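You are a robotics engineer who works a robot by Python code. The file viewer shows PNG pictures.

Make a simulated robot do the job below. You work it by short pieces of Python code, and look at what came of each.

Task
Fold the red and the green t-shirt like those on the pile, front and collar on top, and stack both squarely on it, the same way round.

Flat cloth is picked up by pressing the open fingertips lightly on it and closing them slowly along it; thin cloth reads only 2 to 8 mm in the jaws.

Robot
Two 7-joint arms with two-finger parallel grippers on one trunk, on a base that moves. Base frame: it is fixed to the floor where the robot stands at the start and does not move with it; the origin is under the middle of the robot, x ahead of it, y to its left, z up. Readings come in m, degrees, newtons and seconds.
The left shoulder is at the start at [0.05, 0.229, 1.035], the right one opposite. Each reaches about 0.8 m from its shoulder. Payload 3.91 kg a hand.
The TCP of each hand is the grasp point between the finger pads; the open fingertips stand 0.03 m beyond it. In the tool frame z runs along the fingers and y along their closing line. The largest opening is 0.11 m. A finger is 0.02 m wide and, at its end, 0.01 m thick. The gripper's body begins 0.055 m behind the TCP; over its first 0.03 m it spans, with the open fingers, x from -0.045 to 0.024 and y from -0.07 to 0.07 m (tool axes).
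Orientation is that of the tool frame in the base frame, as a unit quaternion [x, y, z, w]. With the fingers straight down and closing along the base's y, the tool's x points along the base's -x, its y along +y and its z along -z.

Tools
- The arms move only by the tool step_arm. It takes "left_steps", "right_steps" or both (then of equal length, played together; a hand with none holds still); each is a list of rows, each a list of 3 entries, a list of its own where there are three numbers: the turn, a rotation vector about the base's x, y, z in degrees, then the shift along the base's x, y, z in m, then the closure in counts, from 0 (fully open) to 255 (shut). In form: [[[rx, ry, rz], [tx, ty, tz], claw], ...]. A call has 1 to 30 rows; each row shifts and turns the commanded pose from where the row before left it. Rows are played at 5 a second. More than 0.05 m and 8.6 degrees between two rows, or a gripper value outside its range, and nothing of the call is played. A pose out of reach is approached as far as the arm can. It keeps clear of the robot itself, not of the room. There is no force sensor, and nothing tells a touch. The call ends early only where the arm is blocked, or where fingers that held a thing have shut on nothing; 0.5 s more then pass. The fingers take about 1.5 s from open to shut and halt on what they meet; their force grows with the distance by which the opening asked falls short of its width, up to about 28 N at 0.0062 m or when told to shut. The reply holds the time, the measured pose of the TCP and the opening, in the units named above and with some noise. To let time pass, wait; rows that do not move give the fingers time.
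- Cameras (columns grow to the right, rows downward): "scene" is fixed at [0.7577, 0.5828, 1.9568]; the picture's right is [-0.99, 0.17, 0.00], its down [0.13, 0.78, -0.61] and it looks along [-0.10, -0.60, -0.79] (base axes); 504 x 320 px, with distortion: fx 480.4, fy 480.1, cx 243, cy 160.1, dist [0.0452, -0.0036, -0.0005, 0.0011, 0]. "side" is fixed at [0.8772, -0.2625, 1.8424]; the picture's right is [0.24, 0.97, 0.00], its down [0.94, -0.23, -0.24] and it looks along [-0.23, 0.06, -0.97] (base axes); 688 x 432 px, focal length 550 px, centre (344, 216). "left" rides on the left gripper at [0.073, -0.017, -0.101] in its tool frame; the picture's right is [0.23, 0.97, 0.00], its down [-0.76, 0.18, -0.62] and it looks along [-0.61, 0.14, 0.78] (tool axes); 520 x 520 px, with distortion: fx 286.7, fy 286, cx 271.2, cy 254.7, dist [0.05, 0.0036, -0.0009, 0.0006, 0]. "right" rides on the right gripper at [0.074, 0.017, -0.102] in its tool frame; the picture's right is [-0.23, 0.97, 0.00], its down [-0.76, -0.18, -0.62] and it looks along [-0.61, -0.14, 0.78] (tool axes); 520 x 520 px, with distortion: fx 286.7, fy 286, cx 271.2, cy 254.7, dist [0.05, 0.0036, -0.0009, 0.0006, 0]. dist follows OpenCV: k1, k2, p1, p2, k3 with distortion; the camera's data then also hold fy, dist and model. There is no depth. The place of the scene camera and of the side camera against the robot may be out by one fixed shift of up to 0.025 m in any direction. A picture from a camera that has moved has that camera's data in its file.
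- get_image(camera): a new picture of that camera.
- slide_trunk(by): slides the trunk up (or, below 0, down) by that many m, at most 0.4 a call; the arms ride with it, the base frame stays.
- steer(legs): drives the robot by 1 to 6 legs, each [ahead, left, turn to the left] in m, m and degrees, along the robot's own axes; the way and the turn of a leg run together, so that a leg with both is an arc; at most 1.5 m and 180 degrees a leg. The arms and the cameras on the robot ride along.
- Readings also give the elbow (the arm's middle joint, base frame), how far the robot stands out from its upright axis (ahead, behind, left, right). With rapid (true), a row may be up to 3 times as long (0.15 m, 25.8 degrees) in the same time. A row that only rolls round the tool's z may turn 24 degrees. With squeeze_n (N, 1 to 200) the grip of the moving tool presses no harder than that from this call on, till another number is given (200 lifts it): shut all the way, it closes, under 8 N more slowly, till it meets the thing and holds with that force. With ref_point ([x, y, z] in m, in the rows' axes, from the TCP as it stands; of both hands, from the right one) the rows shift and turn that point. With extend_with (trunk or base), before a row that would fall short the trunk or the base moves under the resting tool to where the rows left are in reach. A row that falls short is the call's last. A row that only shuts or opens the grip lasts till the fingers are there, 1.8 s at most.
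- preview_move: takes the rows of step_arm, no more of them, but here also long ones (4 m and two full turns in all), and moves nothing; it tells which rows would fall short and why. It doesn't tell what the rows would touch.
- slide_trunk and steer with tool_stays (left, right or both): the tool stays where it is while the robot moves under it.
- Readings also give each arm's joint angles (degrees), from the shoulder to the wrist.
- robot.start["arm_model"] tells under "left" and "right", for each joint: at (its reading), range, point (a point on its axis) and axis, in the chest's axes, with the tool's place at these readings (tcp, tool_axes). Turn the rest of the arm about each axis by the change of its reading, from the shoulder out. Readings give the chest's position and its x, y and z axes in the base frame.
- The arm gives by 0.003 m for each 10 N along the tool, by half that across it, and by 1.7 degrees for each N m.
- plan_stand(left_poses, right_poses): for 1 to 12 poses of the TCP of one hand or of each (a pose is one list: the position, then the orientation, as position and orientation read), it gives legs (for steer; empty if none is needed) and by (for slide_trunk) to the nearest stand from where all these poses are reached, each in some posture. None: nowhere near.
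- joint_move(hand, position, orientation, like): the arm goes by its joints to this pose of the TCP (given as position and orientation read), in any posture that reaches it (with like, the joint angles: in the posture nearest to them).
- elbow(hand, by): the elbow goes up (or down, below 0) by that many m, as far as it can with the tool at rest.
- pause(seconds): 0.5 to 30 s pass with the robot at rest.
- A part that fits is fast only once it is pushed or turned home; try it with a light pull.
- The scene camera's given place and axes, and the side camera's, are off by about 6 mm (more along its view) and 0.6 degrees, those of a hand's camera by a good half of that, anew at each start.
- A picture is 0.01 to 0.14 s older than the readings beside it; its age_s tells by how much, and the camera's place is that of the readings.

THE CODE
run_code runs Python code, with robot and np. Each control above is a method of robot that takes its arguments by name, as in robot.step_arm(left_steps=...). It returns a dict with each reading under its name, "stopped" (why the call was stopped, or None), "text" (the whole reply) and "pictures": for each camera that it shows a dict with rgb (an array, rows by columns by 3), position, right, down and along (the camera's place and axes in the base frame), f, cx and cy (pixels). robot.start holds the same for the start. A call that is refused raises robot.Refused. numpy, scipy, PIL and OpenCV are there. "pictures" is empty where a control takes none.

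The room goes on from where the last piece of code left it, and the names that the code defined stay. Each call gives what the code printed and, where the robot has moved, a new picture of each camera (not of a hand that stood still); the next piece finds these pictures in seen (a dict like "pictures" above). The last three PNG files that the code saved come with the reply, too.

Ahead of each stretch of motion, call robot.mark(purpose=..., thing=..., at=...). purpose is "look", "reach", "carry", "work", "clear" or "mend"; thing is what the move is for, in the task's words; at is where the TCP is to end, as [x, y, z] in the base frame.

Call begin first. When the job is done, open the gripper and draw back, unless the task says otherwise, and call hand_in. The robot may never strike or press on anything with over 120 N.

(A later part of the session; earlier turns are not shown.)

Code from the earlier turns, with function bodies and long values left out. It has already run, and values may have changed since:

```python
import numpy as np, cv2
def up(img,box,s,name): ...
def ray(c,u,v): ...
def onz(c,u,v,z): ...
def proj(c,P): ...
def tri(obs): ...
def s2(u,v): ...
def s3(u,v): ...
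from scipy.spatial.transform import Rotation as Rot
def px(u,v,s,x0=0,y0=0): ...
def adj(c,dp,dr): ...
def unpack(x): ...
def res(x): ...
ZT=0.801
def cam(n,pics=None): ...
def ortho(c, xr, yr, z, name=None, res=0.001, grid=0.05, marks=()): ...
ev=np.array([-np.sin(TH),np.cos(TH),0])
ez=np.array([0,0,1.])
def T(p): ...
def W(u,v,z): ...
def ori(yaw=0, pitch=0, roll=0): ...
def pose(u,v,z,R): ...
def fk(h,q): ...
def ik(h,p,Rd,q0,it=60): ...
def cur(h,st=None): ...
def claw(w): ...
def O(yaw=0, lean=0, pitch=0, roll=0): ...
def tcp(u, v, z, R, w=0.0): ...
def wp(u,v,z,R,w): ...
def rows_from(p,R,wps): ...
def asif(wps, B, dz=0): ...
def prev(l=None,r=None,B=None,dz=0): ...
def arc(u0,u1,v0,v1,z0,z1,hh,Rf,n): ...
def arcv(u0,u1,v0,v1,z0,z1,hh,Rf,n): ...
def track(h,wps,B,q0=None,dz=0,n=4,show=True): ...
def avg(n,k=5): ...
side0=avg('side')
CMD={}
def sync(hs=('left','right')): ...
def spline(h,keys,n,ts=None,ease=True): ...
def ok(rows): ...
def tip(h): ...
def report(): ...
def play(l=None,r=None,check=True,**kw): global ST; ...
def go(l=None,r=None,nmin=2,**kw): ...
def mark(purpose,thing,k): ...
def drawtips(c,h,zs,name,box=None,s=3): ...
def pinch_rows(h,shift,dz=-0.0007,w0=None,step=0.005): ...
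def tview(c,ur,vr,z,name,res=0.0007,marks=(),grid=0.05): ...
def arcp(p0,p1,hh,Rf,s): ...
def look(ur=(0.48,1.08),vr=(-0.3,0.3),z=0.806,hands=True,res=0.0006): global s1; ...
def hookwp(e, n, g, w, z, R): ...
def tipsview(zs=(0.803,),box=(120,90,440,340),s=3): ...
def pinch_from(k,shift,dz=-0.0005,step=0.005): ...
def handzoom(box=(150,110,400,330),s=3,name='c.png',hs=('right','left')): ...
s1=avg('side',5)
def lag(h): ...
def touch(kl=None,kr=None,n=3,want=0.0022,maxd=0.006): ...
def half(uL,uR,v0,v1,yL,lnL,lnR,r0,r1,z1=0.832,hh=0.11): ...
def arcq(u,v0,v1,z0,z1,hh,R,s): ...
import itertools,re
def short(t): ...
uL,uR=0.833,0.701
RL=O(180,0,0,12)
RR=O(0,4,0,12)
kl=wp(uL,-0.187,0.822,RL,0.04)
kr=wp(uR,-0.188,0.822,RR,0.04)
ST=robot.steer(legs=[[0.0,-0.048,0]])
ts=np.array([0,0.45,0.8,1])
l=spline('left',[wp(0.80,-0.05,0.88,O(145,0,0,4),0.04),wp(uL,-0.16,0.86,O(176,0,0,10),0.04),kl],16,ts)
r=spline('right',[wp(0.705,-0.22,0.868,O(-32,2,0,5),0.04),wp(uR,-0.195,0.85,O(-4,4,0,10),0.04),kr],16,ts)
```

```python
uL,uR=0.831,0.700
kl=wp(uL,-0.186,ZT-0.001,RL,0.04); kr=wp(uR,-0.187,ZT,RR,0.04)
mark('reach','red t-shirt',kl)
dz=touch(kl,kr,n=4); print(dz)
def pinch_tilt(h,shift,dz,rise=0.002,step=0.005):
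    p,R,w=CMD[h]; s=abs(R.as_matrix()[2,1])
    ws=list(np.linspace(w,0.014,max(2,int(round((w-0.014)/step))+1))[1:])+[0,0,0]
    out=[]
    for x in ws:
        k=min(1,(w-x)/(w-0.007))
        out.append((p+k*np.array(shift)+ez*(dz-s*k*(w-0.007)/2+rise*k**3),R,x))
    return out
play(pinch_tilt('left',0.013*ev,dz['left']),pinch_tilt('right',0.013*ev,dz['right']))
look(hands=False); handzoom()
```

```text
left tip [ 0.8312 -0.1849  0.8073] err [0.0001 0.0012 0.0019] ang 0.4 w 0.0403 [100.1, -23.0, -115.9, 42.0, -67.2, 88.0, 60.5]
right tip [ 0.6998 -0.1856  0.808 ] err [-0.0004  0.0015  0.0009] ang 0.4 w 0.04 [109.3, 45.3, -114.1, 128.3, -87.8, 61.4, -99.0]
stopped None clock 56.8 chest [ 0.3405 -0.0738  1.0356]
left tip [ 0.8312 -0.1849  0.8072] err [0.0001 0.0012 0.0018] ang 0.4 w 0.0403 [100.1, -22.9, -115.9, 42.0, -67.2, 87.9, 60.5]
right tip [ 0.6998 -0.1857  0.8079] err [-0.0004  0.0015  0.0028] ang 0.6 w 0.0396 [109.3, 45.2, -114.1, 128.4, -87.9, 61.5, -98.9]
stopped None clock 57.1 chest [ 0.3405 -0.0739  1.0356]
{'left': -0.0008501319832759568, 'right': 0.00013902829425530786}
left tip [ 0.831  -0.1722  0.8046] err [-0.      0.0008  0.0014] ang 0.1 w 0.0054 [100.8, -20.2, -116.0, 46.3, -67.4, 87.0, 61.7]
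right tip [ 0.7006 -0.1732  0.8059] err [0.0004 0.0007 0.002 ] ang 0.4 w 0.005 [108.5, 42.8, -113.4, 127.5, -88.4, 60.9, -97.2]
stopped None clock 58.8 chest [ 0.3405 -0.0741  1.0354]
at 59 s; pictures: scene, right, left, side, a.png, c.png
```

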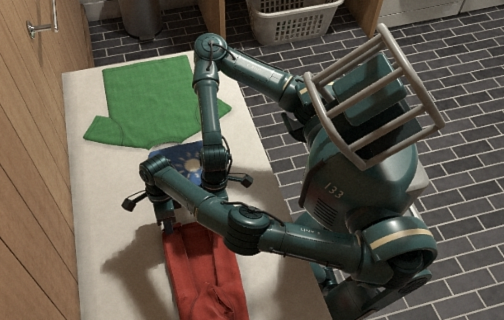

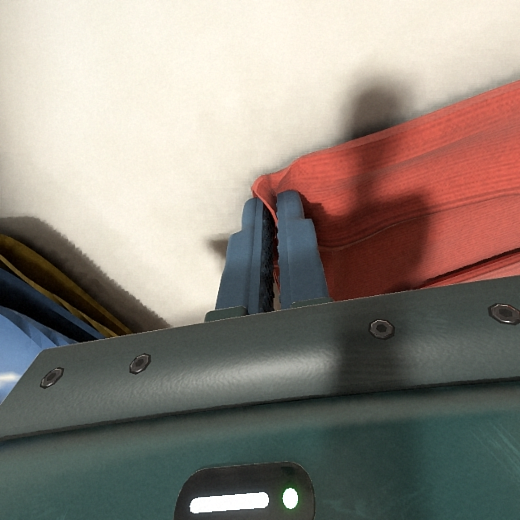

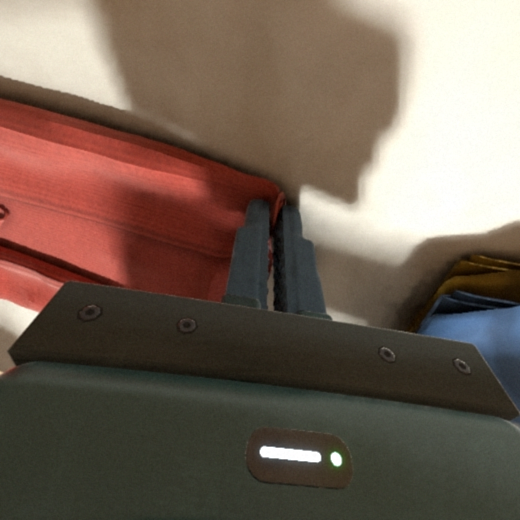

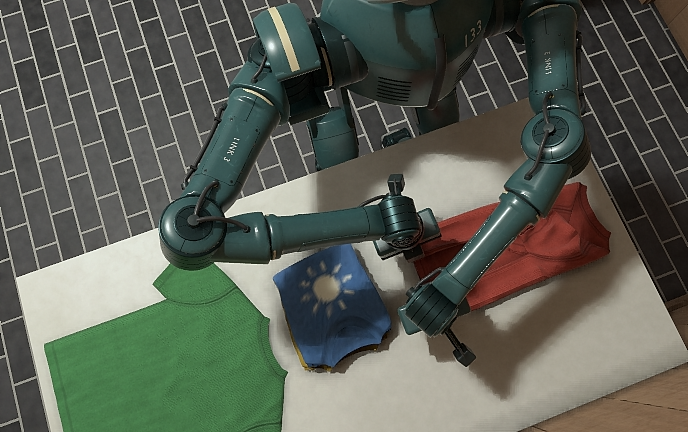

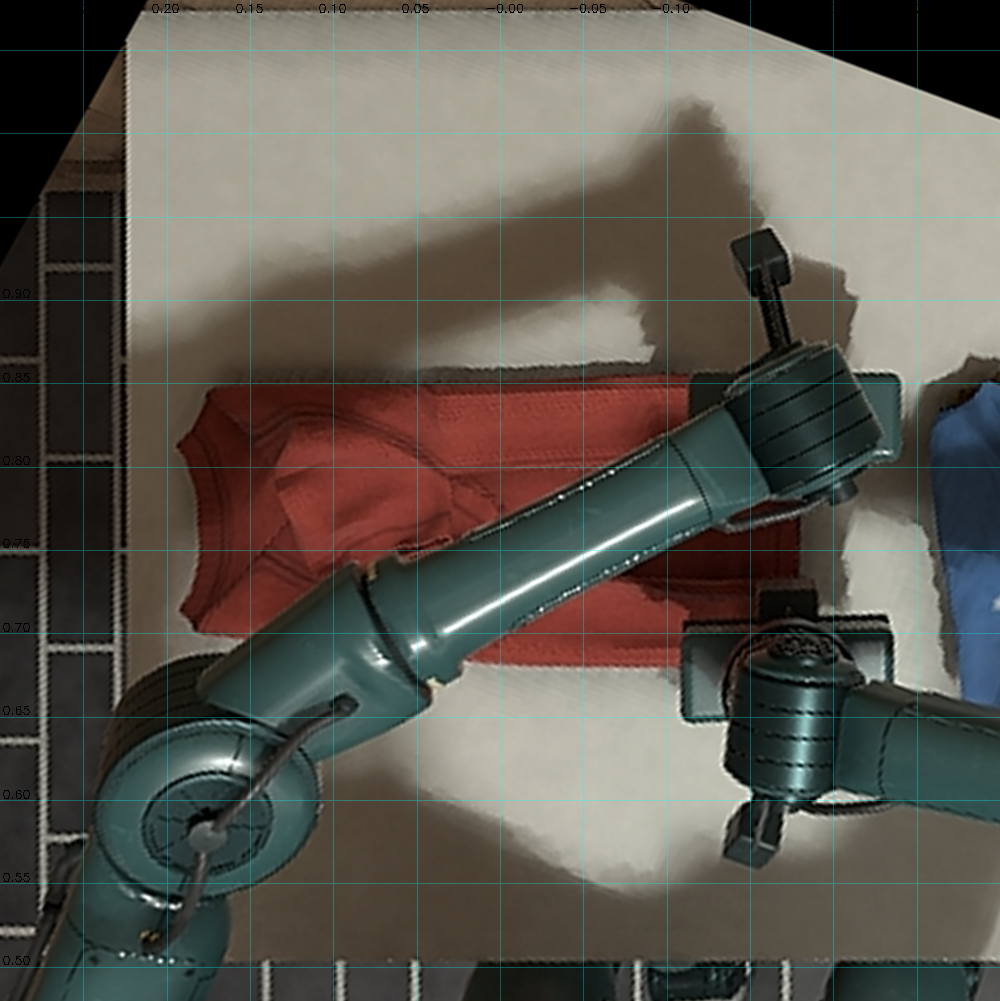

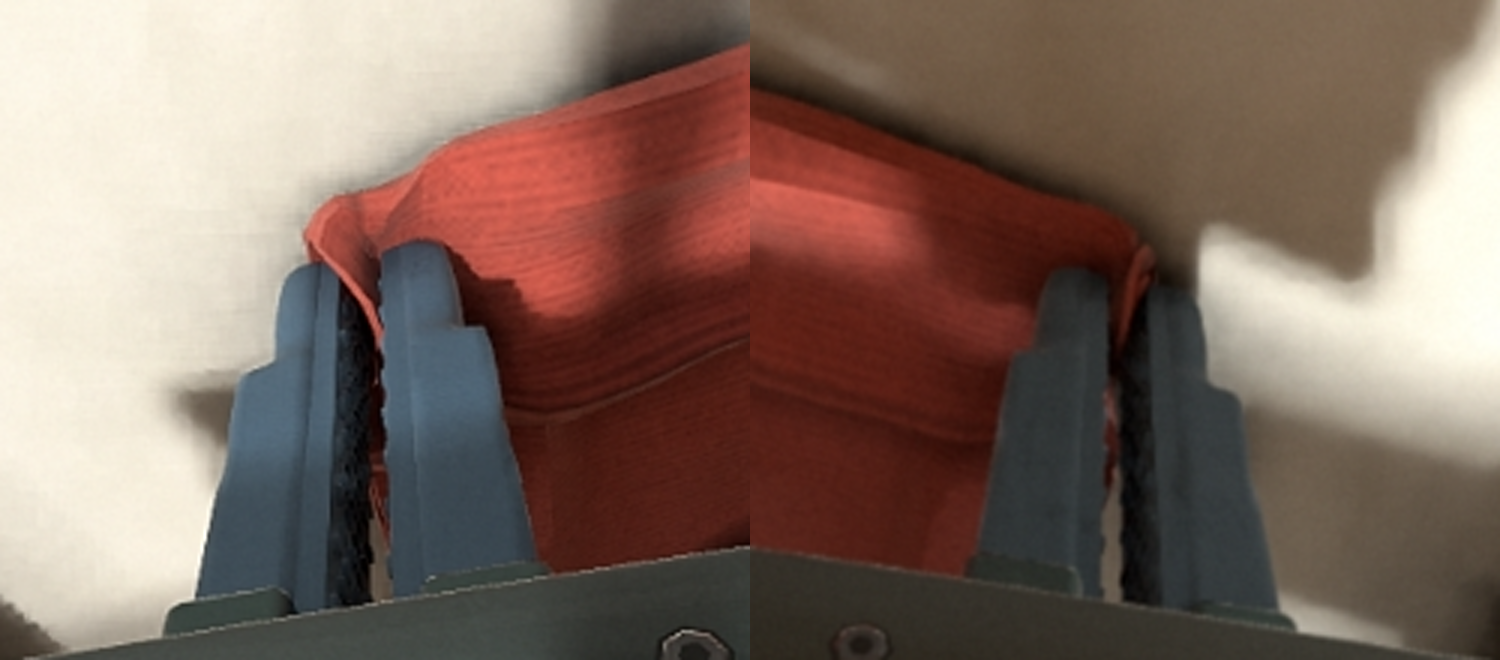

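```python
def arc2(p0,p1,hh,R,s):
    a=np.pi*s; k=(1-np.cos(a))/2; k=0.7*k+0.3*s; p=np.array(p0)+(np.array(p1)-np.array(p0))*k
    return wp(p[0],p[1],p[2]+hh*np.sin(a),R,0)
fl=lambda s:arc2((0.831,-0.173,0.804),(0.835,0.135,0.834),0.112,O(180,0,0,12-12*s),s)
fr=lambda s:arc2((0.700,-0.174,0.805),(0.704,0.135,0.834),0.112,O(0,4,0,12-12*s),s)
N=18
mark('work','red t-shirt',fl(1))
play([fl(i/N) for i in range(1,N+1)],[fr(i/N) for i in range(1,N+1)])
look()
```

```text
left tip [0.835  0.1363 0.834 ] err [-0.0002  0.0013  0.    ] ang 0.5 w 0.0032 [112.4, 40.4, -118.1, 94.6, -74.0, 75.9, 48.3]
right tip [0.7044 0.1357 0.8349] err [0.0003 0.0006 0.0002] ang 0.4 w 0.0032 [101.6, -23.2, -98.1, 67.4, -79.3, 82.2, -90.6]
stopped None clock 62.9 chest [ 0.3411 -0.0742  1.0349]
at 63 s; pictures: scene, right, left, side, a.png, b.png
```

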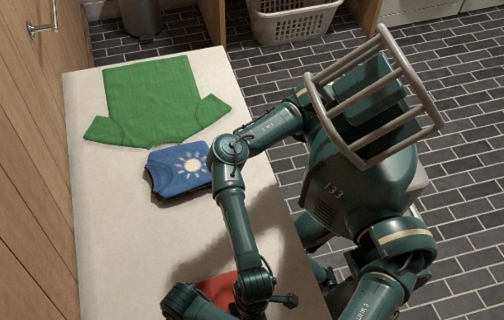

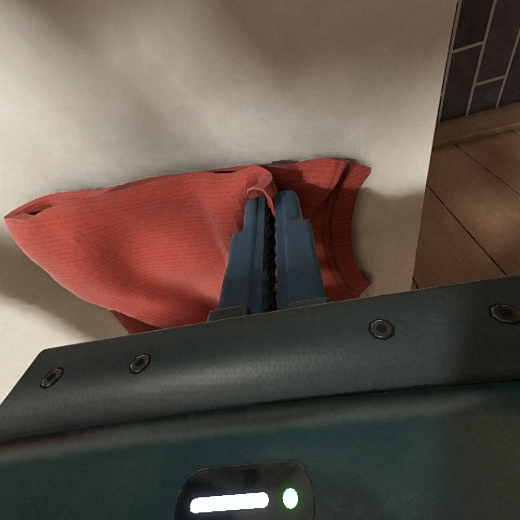

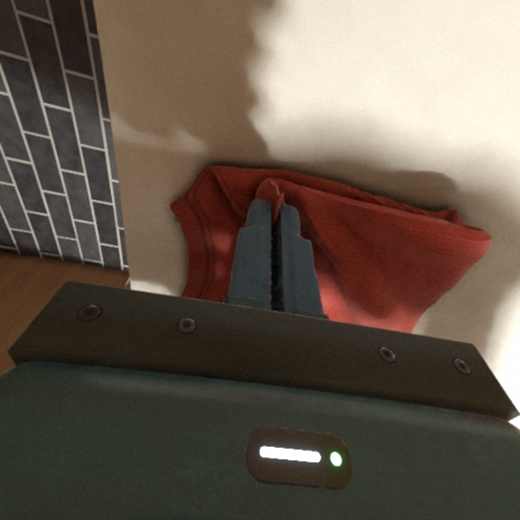

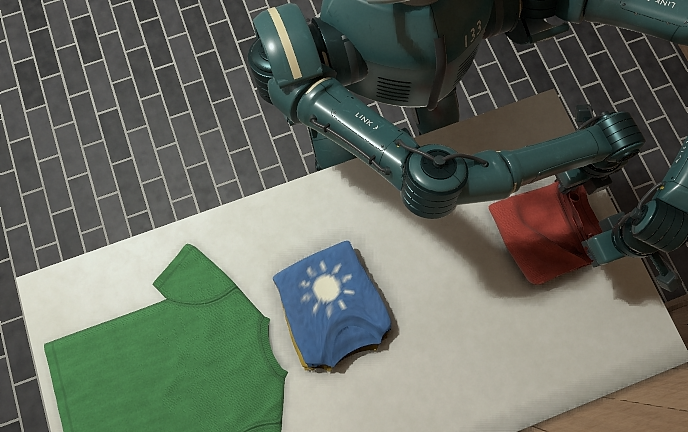

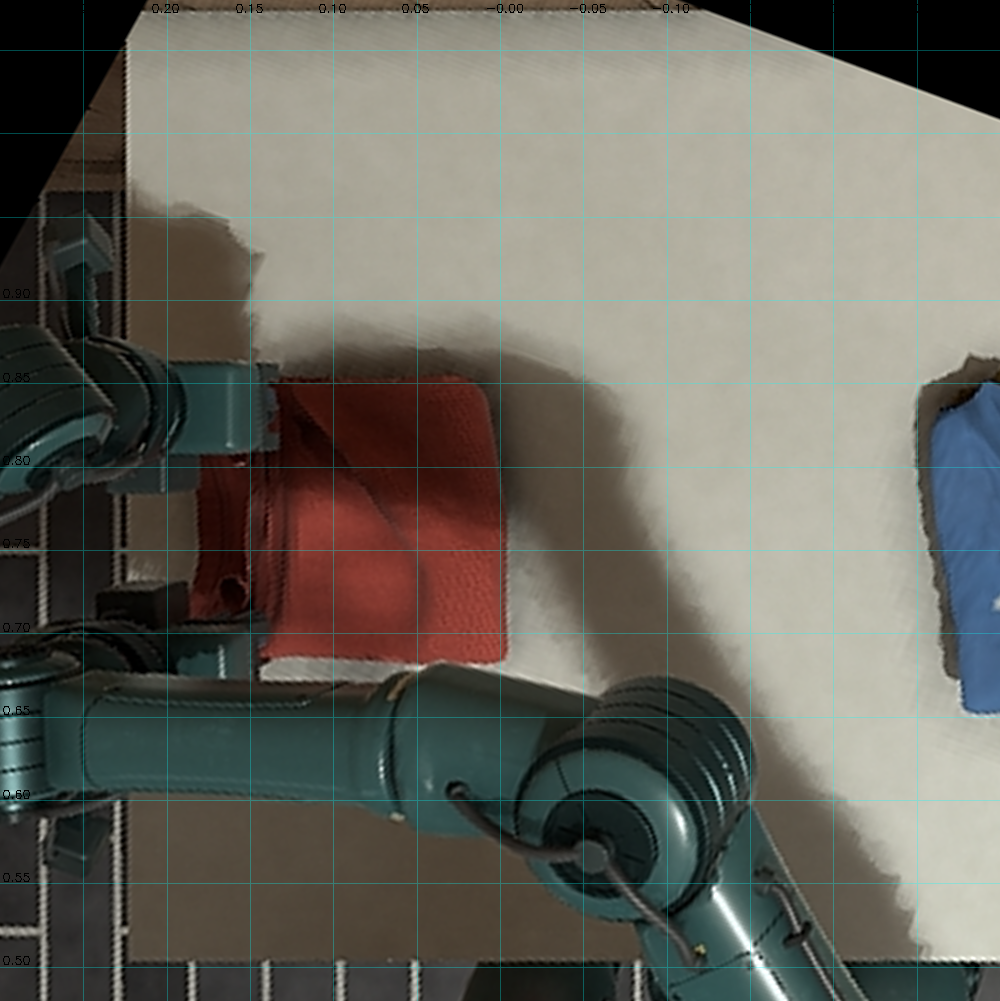

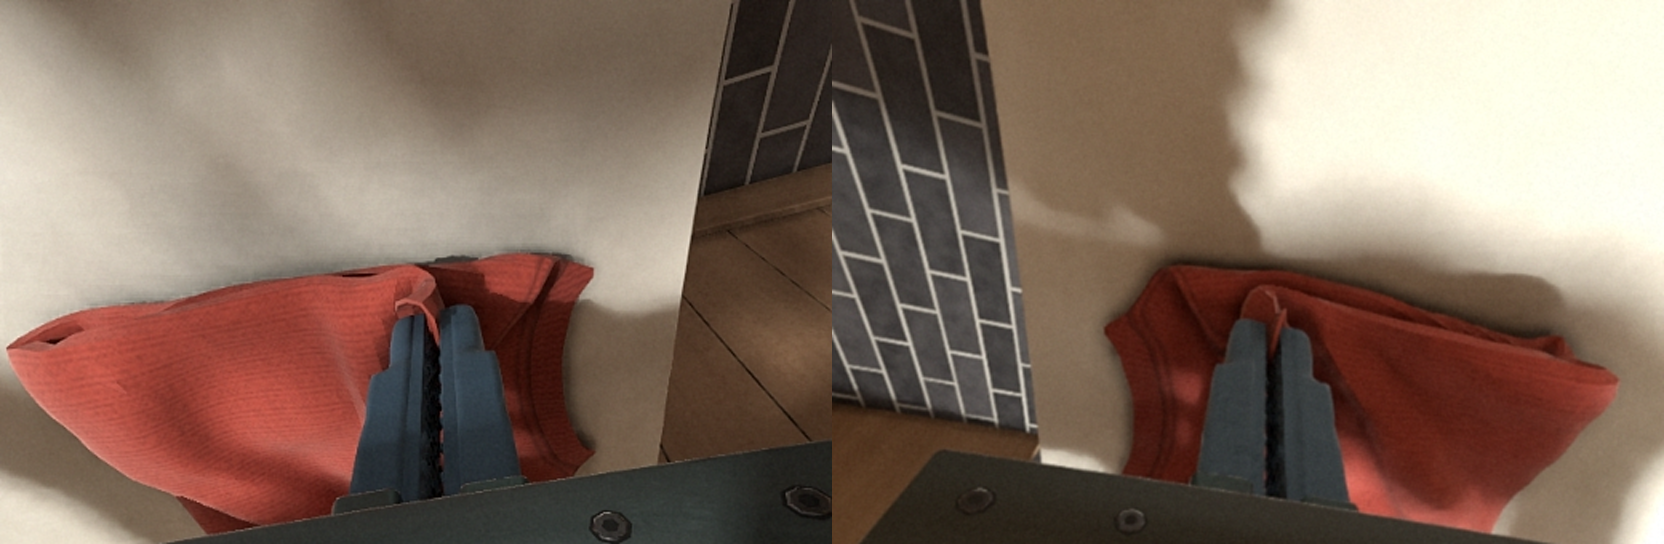

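```python
def pair(v,z,roll,w,uL=0.835,uR=0.704): return wp(uL,v,z,O(180,0,0,roll),w),wp(uR,v,z,O(0,4,0,roll),w)
seq=[(0.138,0.828,1,0),(0.140,0.823,2,0),(0.140,0.822,2,0.014),(0.142,0.821,3,0.026),(0.145,0.821,4,0.034),(0.145,0.821,4,0.034),
(0.157,0.821,7,0.034),(0.169,0.821,10,0.034),(0.181,0.821,13,0.034),(0.193,0.823,16,0.034),(0.197,0.84,17,0.038),(0.185,0.868,17,0.044),(0.15,0.885,17,0.05),(0.105,0.89,17,0.055),(0.06,0.885,17,0.06),(0.03,0.875,17,0.06)]
l,r=zip(*[pair(*s) for s in seq])
mark('clear','red t-shirt',l[-1])
play(list(l),list(r)); look()
```

```text
left tip [0.8349 0.0314 0.8852] err [-0.0003  0.0014 -0.0003] ang 0.3 w 0.0598 [115.8, 13.8, -115.9, 82.6, -70.6, 90.6, 60.6]
right tip [0.7035 0.031  0.8859] err [-0.0006  0.0009 -0.0003] ang 0.2 w 0.0598 [103.0, 9.4, -91.3, 104.3, -83.0, 70.9, -83.8]
stopped None clock 71.4 chest [ 0.341  -0.0738  1.0344]
at 71 s; pictures: scene, right, left, side, a.png, b.png
```

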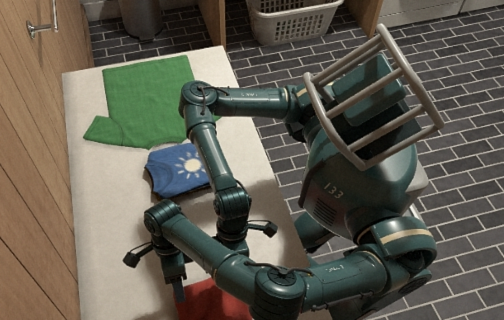

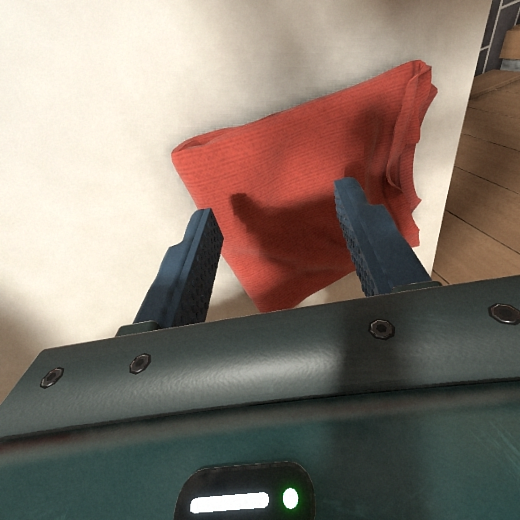

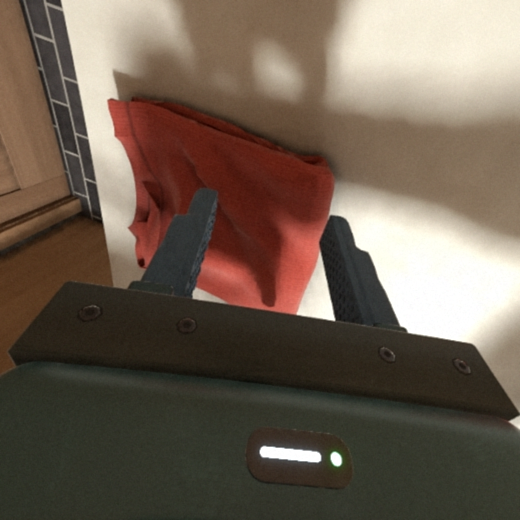

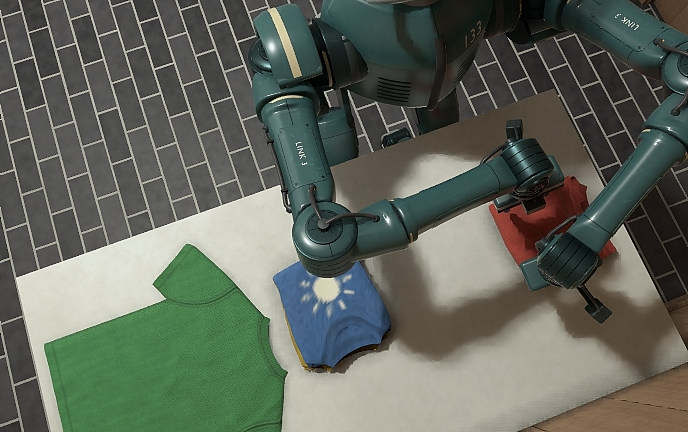

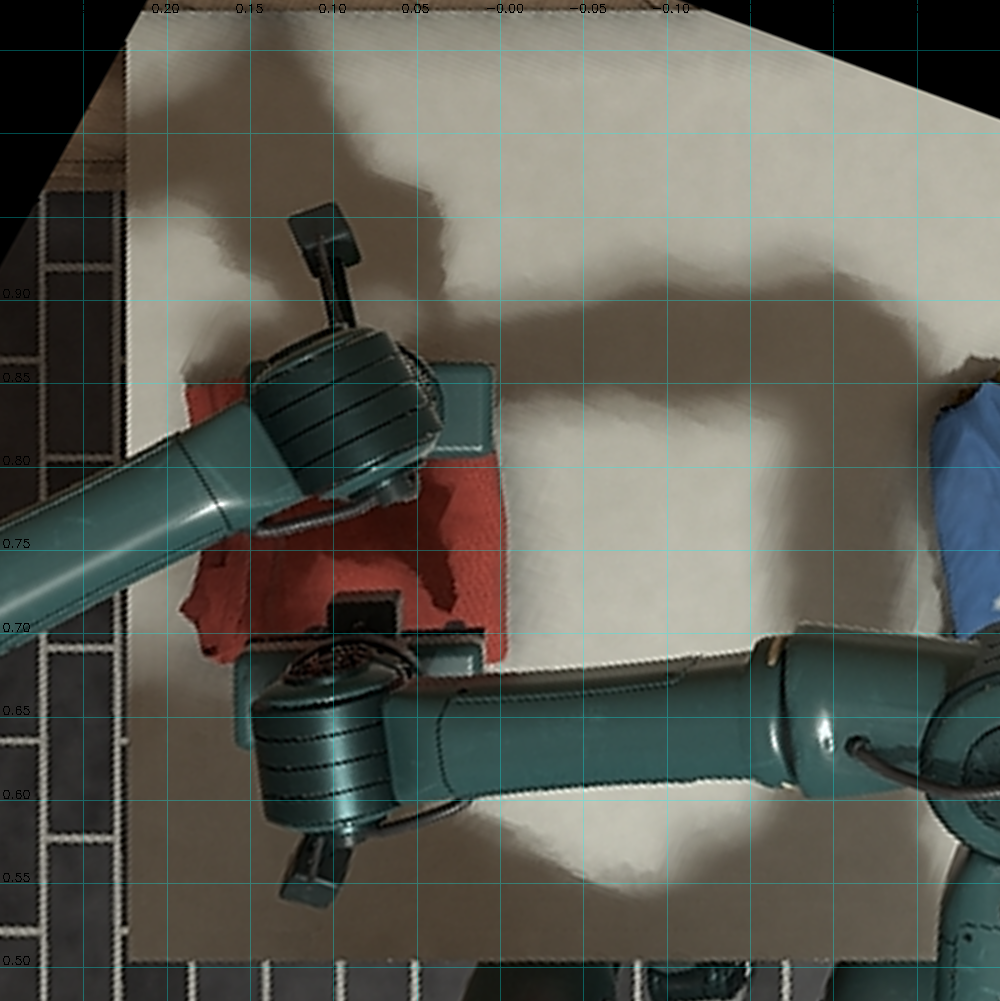

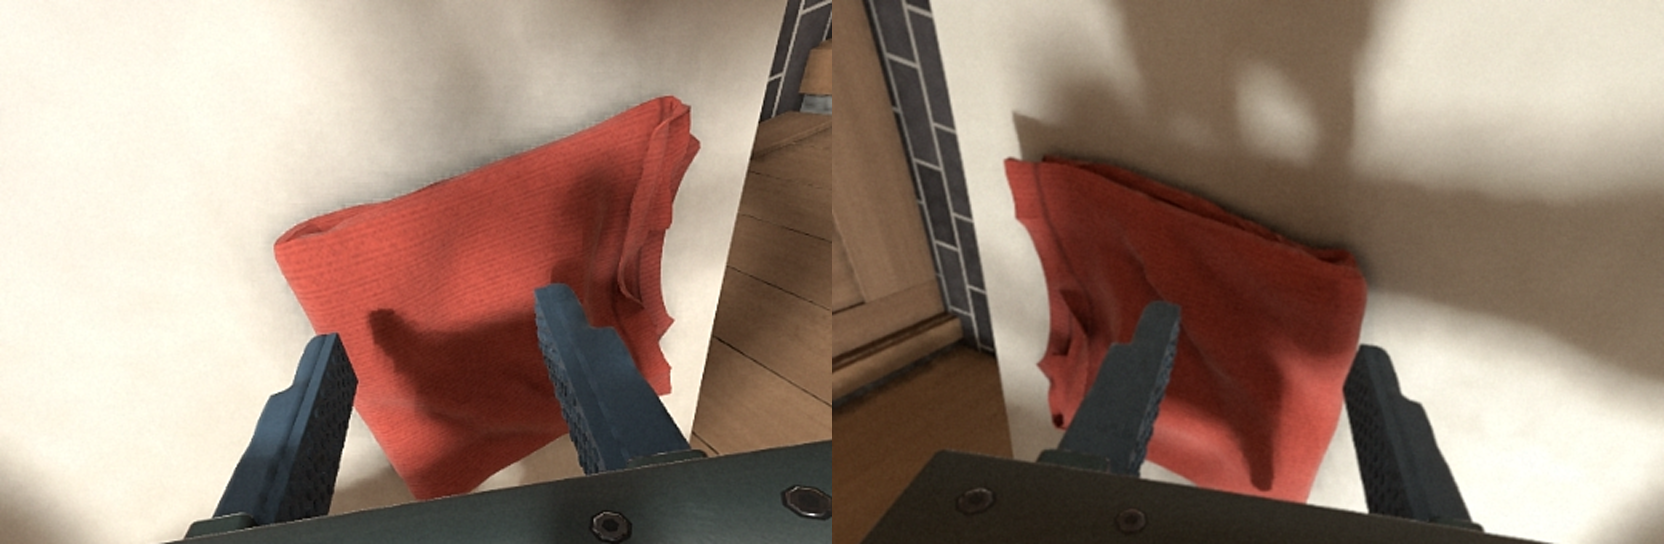

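```python
Lc=cam('left');Rc=cam('right')
print('near corner',tri([(Rc,172,155),(s1,489,206)]))
for z in(0.805,0.815,0.825):
    print(z,'R',[T(onz(Rc,*uv,z))[:2] for uv in[(172,155),(195,204),(259,309),(437,88),(420,200)]],'L',[T(onz(Lc,*uv,z))[:2] for uv in[(330,162),(333,185),(322,235),(298,313),(108,100)]])
print('far corner',tri([(Rc,262,311),(Lc,331,170)]),T(tri([(Rc,262,311),(Lc,331,170)])[0]))
tview(side0,(0.62,0.90),(-0.49,-0.21),0.832,'a.png',0.0003,grid=0.02)
for k,p in dict(a=[0.7208,-0.3556,0],b=[0.6853,-0.204,0],c=[0.8551,-0.1699,0],d=[0.8836,-0.3304,0],n1=[0.8973,-0.2872,0],n2=[0.8781,-0.1947,0]).items(): print(k,T(p)[:2])
```

```text
near corner (array([0.6817, 0.0692, 0.8175]), [0.0028, 0.0028])
0.805 R [array([ 0.6871, -0.0105]), array([ 0.7264, -0.0112]), array([0.8726, 0.0015]), array([0.7086, 0.1936]), array([0.8101, 0.1938])] L [array([0.8432, 0.0118]), array([0.8282, 0.0039]), array([ 0.7851, -0.0029]), array([ 0.6882, -0.0108]), array([0.8321, 0.19  ])]
0.815 R [array([ 0.6839, -0.0095]), array([ 0.7213, -0.0102]), array([0.8604, 0.002 ]), array([0.7044, 0.1847]), array([0.8009, 0.185 ])] L [array([0.8463, 0.0117]), array([0.832 , 0.0041]), array([ 0.7909, -0.0023]), array([ 0.6986, -0.0099]), array([0.8357, 0.1814])]
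0.825 R [array([ 0.6807, -0.0085]), array([ 0.7162, -0.0091]), array([0.8482, 0.0024]), array([0.7001, 0.1759]), array([0.7918, 0.1761])] L [array([0.8493, 0.0115]), array([0.8357, 0.0043]), array([ 0.7967, -0.0018]), array([ 0.709, -0.009]), array([0.8392, 0.1728])]
far corner (array([0.8403, 0.1011, 0.8303]), [0.0022, 0.0022]) [0.8464 0.0068 0.8303]
a [ 0.6767 -0.4337]
b [ 0.6583 -0.2791]
c [ 0.8308 -0.2642]
d [ 0.8413 -0.4268]
n1 [ 0.8597 -0.3854]
n2 [ 0.8509 -0.2914]
at 71 s; pictures: a.png
```

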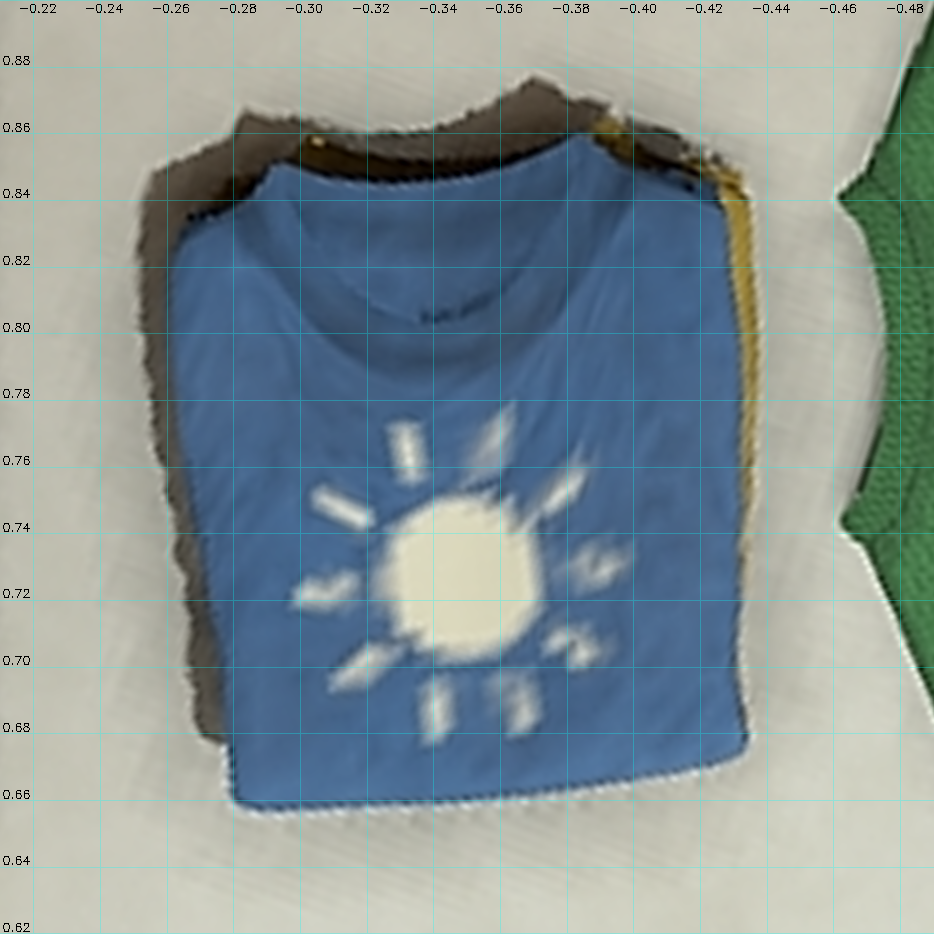

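```python
def duo(u,v,z,psi,tilt,w,sp=0.125,lnL=0,lnR=4,low=True):
    # psi: turn of the pair from the pick-up attitude; tilt: fingers lean toward the packet's free end (at pick-up, +v), <0 the other way
    Z=Rot.from_rotvec(ez*np.radians(psi)); a=np.array([np.cos(np.radians(psi)),np.sin(np.radians(psi))]); out=[]
    for sg,y,ln in((1,180,lnL),(-1,0,lnR)):
        R=Z*O(y,ln,0,tilt); c=np.array([u,v])+sg*a*sp/2
        out.append(wp(c[0],c[1],z,R,w) if low else (W(c[0],c[1],z)-0.03*R.as_matrix()[:,2],R,w))
    return out
def lr(seq): a,b=zip(*seq); return list(a),list(b)
def onpile(u,h,tilt,w=0,zt=0.835,psi=94,vc=-0.350):
    return duo(u,vc+(u-0.757)*np.tan(np.radians(psi-90)),zt+h,psi,tilt,w)
B0=(0.34,-0.075,0)
lift=[duo(0.7655,0.003,0.80,0,17,0.055),duo(0.7655,0.025,0.80,0,17,0),duo(0.7655,0.03,0.92,0,8,0),duo(0.7655,0.03,1.0,0,0,0),duo(0.77,0.0,1.03,30,0,0),duo(0.78,-0.04,1.03,62,-5,0),duo(0.79,-0.07,1.03,94,-10,0)]
print('lift',short(prev(*lr(lift))))
for B in[(0.34,-0.35,0),(0.30,-0.35,0),(0.26,-0.35,0),(0.30,-0.40,0),(0.30,-0.44,0),(0.28,-0.40,10)]:
  for dzz in(0,0.1):
    pre=[duo(0.76,B[1]+0.1,1.0,0,0,0),duo(0.77,B[1]+0.05,1.03,45,-5,0),duo(0.79,-0.35,1.03,94,-10,0)]
    lay=[onpile(0.895,0.19,-12),onpile(0.89,0.14,-12),onpile(0.83,0.135,-15),onpile(0.765,0.07,-28),onpile(0.694,0.002,-40),onpile(0.70,0.002,-40,0.045),onpile(0.64,0.005,-35,0.045)]
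    print(B,dzz,short(prev(*lr(pre+lay),B,dzz)))
```

```text
lift right: row 7 (row 7: joint 6, 7 at its end (1 is at the shoulder); short by 0.04 m and 22.0 degrees
(0.34, -0.35, 0) 0 left: row 8, 9, 10 (row 8: joint 3, 7 at its end (1 is at the shoulder); short by 0.103 m and 12.0 degrees | right: row 3, 4, 5, 6, 7, 8, 10 (row 3: joint 6, 7 at its end (1 is at the shoulder); short by 0.043 m and 21.0 degrees
(0.34, -0.35, 0) 0.1 left: row 8, 9, 10 (row 8: joint 5, 6, 7 at its end (1 is at the shoulder); short by 0.038 m and 5.0 degrees | right: row 3, 4, 5, 6, 7, 10 (row 3: joint 7 at its end (1 is at the shoulder); short by 0.04 m and 20.0 degrees
(0.3, -0.35, 0) 0 left: row 7, 8, 9, 10 (row 7: the arm would meet the other arm; short by 0.077 m and 11.0 degrees | right: row 3, 4, 5, 6, 7, 8, 10 (row 3: joint 6, 7 at its end (1 is at the shoulder); short by 0.055 m and 28.0 degrees
(0.3, -0.35, 0) 0.1 left: row 8, 9, 10 (row 8: joint 5, 7 at its end (1 is at the shoulder); short by 0.023 m and 3.0 degrees | right: row 3, 4, 5, 6, 7, 8 (row 3: joint 7 at its end (1 is at the shoulder); short by 0.051 m and 25.0 degrees
(0.26, -0.35, 0) 0 left: row 7, 8, 9, 10 (row 7: the arm would meet the other arm; short by 0.094 m and 13.0 degrees | right: row 3, 4, 5, 6, 7, 8, 9 (row 3: joint 7 at its end (1 is at the shoulder); short by 0.068 m and 35.0 degrees
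(0.26, -0.35, 0) 0.1 left: row 7, 8, 9, 10 (row 7: the arm would meet the other arm; short by 0.088 m and 12.0 degrees | right: row 3, 4, 5, 6, 7, 8 (row 3: joint 7 at its end (1 is at the shoulder); short by 0.062 m and 32.0 degrees
(0.3, -0.4, 0) 0 left: row 8, 9, 10 (row 8: joint 6, 7 at its end (1 is at the shoulder); short by 0.044 m and 5.0 degrees | right: row 3, 4, 5, 6, 7, 8 (row 3: joint 6, 7 at its end (1 is at the shoulder); short by 0.039 m and 28.0 degrees
(0.3, -0.4, 0) 0.1 left: row 8, 9, 10 (row 8: joint 5, 7 at its end (1 is at the shoulder); short by 0.014 m and 2.0 degrees | right: row 3, 4, 5, 6, 7, 8 (row 3: joint 7 at its end (1 is at the shoulder); short by 0.035 m and 24.0 degrees
(0.3, -0.44, 0) 0 left: row 8, 9, 10 (row 8: joint 4, 7 at its end (1 is at the shoulder); short by 0.008 m and 1.0 degrees | right: row 3, 4, 5, 6, 7, 8 (row 3: joint 6, 7 at its end (1 is at the shoulder); short by 0.039 m and 27.0 degrees
(0.3, -0.44, 0) 0.1 left: row 8, 10 (row 8: joint 5, 7 at its end (1 is at the shoulder); short by 0.008 m and 1.0 degrees | right: row 3, 4, 5, 6, 7 (row 3: joint 7 at its end (1 is at the shoulder); short by 0.034 m and 24.0 degrees
(0.28, -0.4, 10) 0 left: row 10 (row 10: joint 6, 7 at its end (1 is at the shoulder); short by 0.024 m and 2.0 degrees | right: row 3, 4, 5, 6, 7, 8 (row 3: joint 6, 7 at its end (1 is at the shoulder); short by 0.035 m and 24.0 degrees
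(0.28, -0.4, 10) 0.1 right: row 3, 4, 5, 6, 7 (row 3: joint 7 at its end (1 is at the shoulder); short by 0.032 m and 22.0 degrees
at 71 s; pictures: scene, side
```

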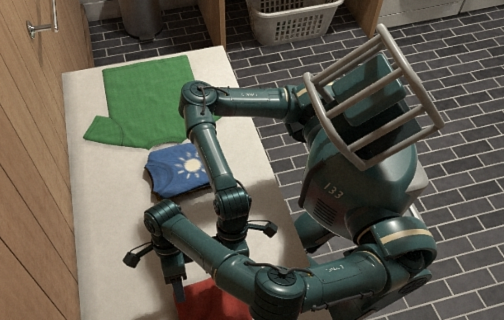

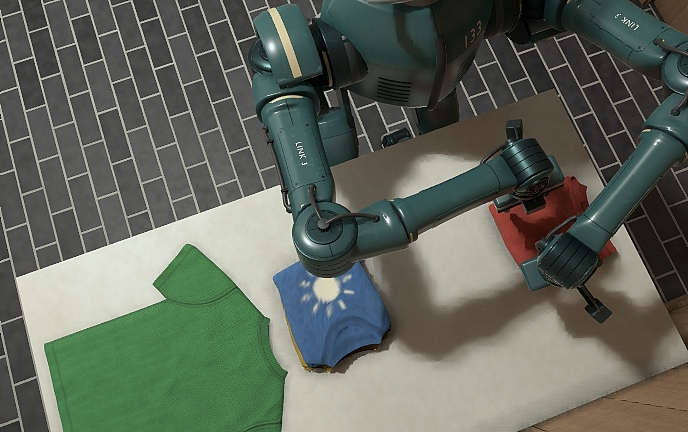

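```python
CFG=dict(yL=0,yR=-180,lnL=-17,lnR=-17,sp=0.13)
def duo(u,v,z,psi,tilt,w,sp=None,k=1.0):
    Z=Rot.from_rotvec(ez*np.radians(psi)); a=np.array([np.cos(np.radians(psi)),np.sin(np.radians(psi))]); out=[]; sp=sp or CFG['sp']
    for sg,y,ln in((1,CFG['yL'],CFG['lnL']),(-1,CFG['yR'],CFG['lnR'])):
        R=Z*O(y,ln*k,0,tilt); c=np.array([u,v])+sg*a*sp/2
        out.append(wp(c[0],c[1],z,R,w))
    return out
def turnin(uc,v,z):
    out=[]
    for s in(0.25,0.5,0.75,1.0):
        g=0.03*np.sin(np.pi*s)
        out.append([wp(uc+0.066+g,v,z,O(180+(CFG['yL']-180)*s,CFG['lnL']*s,0,17),0.055),wp(uc-0.066-g,v,z,O(CFG['yR']*s,4+(CFG['lnR']-4)*s,0,17),0.055)])
    return out
for cfg in[dict(yL=0,yR=-180,lnL=-17,lnR=-17,sp=0.13),dict(yL=0,yR=-180,lnL=-22,lnR=-22,sp=0.13),dict(yL=0,yR=-180,lnL=-10,lnR=-10,sp=0.13)]:
    CFG=cfg
    lift=turnin(0.7655,0.01,0.86)+[duo(0.7655,0.003,0.80,0,17,0.055),duo(0.7655,0.025,0.80,0,17,0),duo(0.7655,0.03,0.92,0,8,0),duo(0.7655,0.03,1.0,0,0,0),duo(0.77,0.0,1.03,30,0,0),duo(0.78,-0.04,1.03,62,-5,0),duo(0.79,-0.07,1.03,94,-10,0)]
    print(cfg,'lift',short(prev(*lr(lift))))
    for B in[(0.34,-0.35,0),(0.30,-0.35,0),(0.26,-0.35,0)]:
      for dzz in(0,0.1):
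        pre=turnin(0.76,B[1]+0.1,0.9+dzz)+[duo(0.76,B[1]+0.1,1.0,0,0,0),duo(0.77,B[1]+0.05,1.03,45,-5,0),duo(0.79,-0.35,1.03,94,-10,0)]
        lay=[onpile(0.895,0.19,-12),onpile(0.89,0.14,-12),onpile(0.83,0.135,-15),onpile(0.765,0.07,-28),onpile(0.694,0.002,-40),onpile(0.70,0.002,-40,0.045),onpile(0.64,0.005,-35,0.045)]
        print('  ',B,dzz,short(prev(*lr(pre+lay),B,dzz)))
```

```text
{'yL': 0, 'yR': -180, 'lnL': -17, 'lnR': -17, 'sp': 0.13} lift OK
   (0.34, -0.35, 0) 0 left: row 12, 13, 14 (row 12: joint 4 at its end (1 is at the shoulder); short by 0.035 m and 4.0 degrees | right: row 12, 13, 14 (row 12: joint 4 at its end (1 is at the shoulder); short by 0.033 m and 4.0 degrees
   (0.34, -0.35, 0) 0.1 left: row 14 (row 14: joint 4 at its end (1 is at the shoulder); short by 0.048 m and 4.0 degrees | right: row 12, 14 (row 12: joint 4, 5 at its end (1 is at the shoulder); short by 0.003 m and 0.0 degrees
   (0.3, -0.35, 0) 0 left: row 14 (row 14: joint 4 at its end (1 is at the shoulder); short by 0.043 m and 3.0 degrees | right: row 14 (row 14: joint 4 at its end (1 is at the shoulder); short by 0.043 m and 3.0 degrees
   (0.3, -0.35, 0) 0.1 right: row 14 (row 14: joint 4 at its end (1 is at the shoulder); short by 0.008 m and 1.0 degrees
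   (0.26, -0.35, 0) 0 left: row 4, 5, 6 (row 4: joint 6 at its end (1 is at the shoulder); short by 0.005 m and 16.0 degrees | right: row 5, 6 (row 5: the arm would meet the other arm; short by 0.086 m and 15.0 degrees
   (0.26, -0.35, 0) 0.1 left: row 4 (row 4: joint 6 at its end (1 is at the shoulder); short by 0.005 m and 16.0 degrees
{'yL': 0, 'yR': -180, 'lnL': -22, 'lnR': -22, 'sp': 0.13} lift OK
   (0.34, -0.35, 0) 0 left: row 12, 13, 14 (row 12: joint 4 at its end (1 is at the shoulder); short by 0.043 m and 5.0 degrees | right: row 12, 13, 14 (row 12: joint 4 at its end (1 is at the shoulder); short by 0.034 m and 4.0 degrees
   (0.34, -0.35, 0) 0.1 left: row 12, 14 (row 12: joint 4, 5 at its end (1 is at the shoulder); short by 0.013 m and 2.0 degrees | right: row 14 (row 14: joint 4 at its end (1 is at the shoulder); short by 0.05 m and 4.0 degrees
   (0.3, -0.35, 0) 0 left: row 14 (row 14: joint 4 at its end (1 is at the shoulder); short by 0.052 m and 4.0 degrees | right: row 14 (row 14: joint 4 at its end (1 is at the shoulder); short by 0.043 m and 3.0 degrees
   (0.3, -0.35, 0) 0.1 left: row 14 (row 14: joint 4 at its end (1 is at the shoulder); short by 0.011 m and 1.0 degrees | right: row 14 (row 14: joint 4 at its end (1 is at the shoulder); short by 0.007 m and 0.0 degrees
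   (0.26, -0.35, 0) 0 left: row 4, 5, 6 (row 4: the arm is stretched; short by 0.013 m and 37.0 degrees | right: row 4, 5 (row 4: the arm would meet the other arm; short by 0.002 m and 5.0 degrees
   (0.26, -0.35, 0) 0.1 left: row 4, 5 (row 4: the arm is stretched; short by 0.013 m and 37.0 degrees | right: row 4, 5 (row 4: the arm would meet the other arm; short by 0.002 m and 5.0 degrees
{'yL': 0, 'yR': -180, 'lnL': -10, 'lnR': -10, 'sp': 0.13} lift OK
   (0.34, -0.35, 0) 0 left: row 12, 13, 14 (row 12: joint 4 at its end (1 is at the shoulder); short by 0.018 m and 2.0 degrees | right: row 12, 13, 14 (row 12: joint 4 at its end (1 is at the shoulder); short by 0.026 m and 3.0 degrees
   (0.34, -0.35, 0) 0.1 left: row 14 (row 14: joint 4 at its end (1 is at the shoulder); short by 0.027 m and 2.0 degrees | right: row 14 (row 14: joint 4 at its end (1 is at the shoulder); short by 0.045 m and 3.0 degrees
   (0.3, -0.35, 0) 0 left: row 14 (row 14: joint 4 at its end (1 is at the shoulder); short by 0.02 m and 2.0 degrees | right: row 14 (row 14: joint 4 at its end (1 is at the shoulder); short by 0.035 m and 2.0 degrees
   (0.3, -0.35, 0) 0.1 OK
   (0.26, -0.35, 0) 0 OK
   (0.26, -0.35, 0) 0.1 OK
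at 71 s; pictures: scene, side
```

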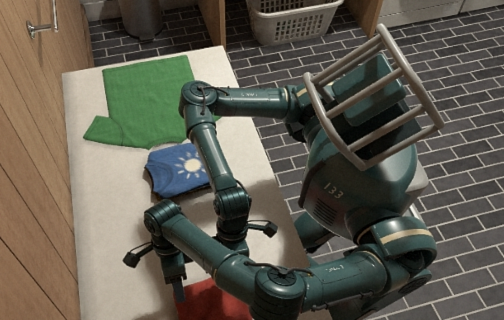

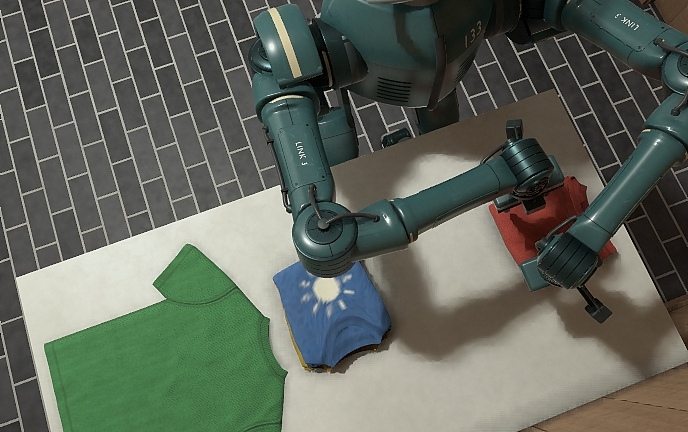

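```python
from scipy.spatial import cKDTree
def boxpts(x,y,z,s=0.008):
    g=[np.linspace(a,b,max(2,int((b-a)/s)+1)) for a,b in(x,y,z)]; return np.array(np.meshgrid(*g)).reshape(3,-1).T
def handpts(h):
    cy=-0.017 if h=='left' else 0.017
    return np.vstack([boxpts((-0.045,0.03),(-0.072,0.072),(-0.13,-0.055)),boxpts((-0.062,-0.03),(-0.02,0.02),(-0.15,-0.07)),boxpts((0.06,0.10),(cy-0.022,cy+0.022),(-0.135,-0.09)),boxpts((-0.045,0.045),(-0.045,0.045),(-0.24,-0.13))])
HP={h:handpts(h) for h in('left','right')}
def clear(l,r): return np.round([cKDTree(a[1].apply(HP['left'])+a[0]).query(b[1].apply(HP['right'])+b[0])[0].min() for a,b in zip(l,r)],3)
CFG=dict(yL=0,yR=-180,lnL=-17,lnR=-17,sp=0.126)
uc=0.7655
l=[];r=[];N=24
for i in range(1,N+1):
    s=i/N; g=0.032*np.sin(np.pi*s); v=0.03+(0.003-0.03)*s; z=0.875+(0.828-0.875)*s**2
    l.append(wp(0.835+(uc+0.063-0.835)*s+g,v,z,O(180-180*s,-17*s,0,17),0.055)); r.append(wp(0.704+(uc-0.063-0.704)*s-g,v,z,O(-180*s,4-21*s,0,17),0.055))
print(clear(l,r))
lay=[onpile(0.895,0.19,-12),onpile(0.89,0.14,-12),onpile(0.83,0.135,-15),onpile(0.765,0.07,-28),onpile(0.694,0.002,-40),onpile(0.70,0.002,-40,0.045),onpile(0.64,0.005,-35,0.045)]
print(clear(*lr(lay)))
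assert clear(l,r).min()>0.015
mark('reach','red t-shirt',l[-1])
play(l,r); tipsview((0.803,),(90,90,440,340))
```

```text
[0.019 0.02  0.026 0.027 0.02  0.019 0.004 0.016 0.03  0.04  0.046 0.049
 0.046 0.043 0.05  0.049 0.044 0.049 0.058 0.036 0.016 0.009 0.008 0.005]
[0.005 0.005 0.005 0.005 0.005 0.005 0.005]
Traceback (most recent call last):
  File "code41", line 19, in <module>
    assert clear(l,r).min()>0.015
           ^^^^^^^^^^^^^^^^^^^^^^
AssertionError
at 71 s; pictures: none, as the robot has not moved
```

```python
CFG=dict(yL=0,yR=-180,lnL=-20,lnR=-20,sp=0.13)
l=[];r=[];N=24
for i in range(1,N+1):
    s=i/N; g=0.04*np.sin(np.pi*s)**0.8; v=0.03+(0.003-0.03)*s; z=0.875+(0.828-0.875)*s**2
    l.append(wp(0.835+(uc+0.065-0.835)*s+g,v,z,O(180-180*s,-20*s,0,17),0.055)); r.append(wp(0.704+(uc-0.065-0.704)*s-g,v,z,O(-180*s,4-24*s,0,17),0.055))
print(clear(l,r))
rest=[duo(0.7655,0.003,0.80,0,17,0.055),duo(0.7655,0.025,0.80,0,17,0),duo(0.7655,0.03,0.92,0,8,0),duo(0.7655,0.03,1.0,0,0,0),duo(0.77,0.0,1.03,30,0,0),duo(0.78,-0.04,1.03,62,-5,0),duo(0.79,-0.07,1.03,94,-10,0)]
a,b=lr(rest); t=short(prev(l[3::4]+a,r[3::4]+b)); print(t)
assert clear(l,r).min()>0.015 and t=='OK'
mark('reach','red t-shirt',l[-1])
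play(l,r); tipsview((0.803,),(90,90,440,340))
```

```text
[0.026 0.029 0.036 0.037 0.032 0.027 0.014 0.031 0.046 0.057 0.064 0.067
 0.064 0.063 0.071 0.071 0.069 0.076 0.071 0.053 0.04  0.037 0.034 0.024]
OK
Traceback (most recent call last):
  File "code42", line 10, in <module>
    assert clear(l,r).min()>0.015 and t=='OK'
           ^^^^^^^^^^^^^^^^^^^^^^^^^^^^^^^^^^
AssertionError
at 71 s; pictures: scene, side
```

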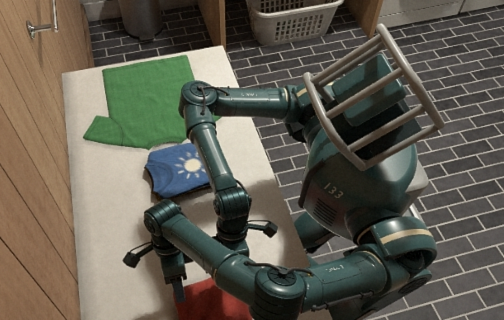

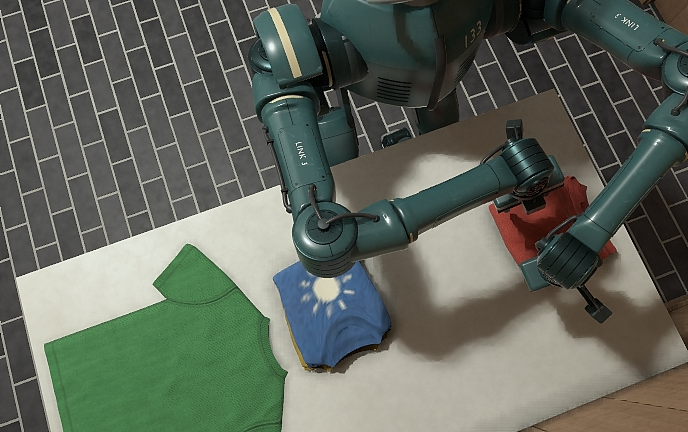

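```python
l=[];r=[];N=24
for i in range(1,N+1):
    s=i/N; g=0.044*np.sin(np.pi*s)**0.8; v=0.03+(0.003-0.03)*s; z=0.875+(0.828-0.875)*s**2
    l.append(wp(0.835+(uc+0.065-0.835)*s+g,v,z,O(180-180*s,-20*s,0,17),0.055)); r.append(wp(0.704+(uc-0.065-0.704)*s-g,v,z,O(-180*s,4-24*s,0,17),0.055))
print(clear(l,r).min())
mark('reach','red t-shirt',l[-1])
play(l,r); tipsview((0.803,),(90,90,440,340))
```

```text
0.021
left tip [0.8305 0.0049 0.8406] err [ 0.0001  0.0018 -0.0005] ang 0.3 w 0.0547 [98.9, 4.2, -107.3, 56.3, -68.1, 107.3, -127.0]
right tip [0.7003 0.0042 0.841 ] err [-0.0002  0.0011 -0.0001] ang 0.2 w 0.0547 [104.7, 10.6, -101.0, 120.0, -107.6, 67.6, 118.2]
stopped None clock 76.6 chest [ 0.3412 -0.0741  1.0346]
at 77 s; pictures: scene, right, left, side, a.png, b.png
```

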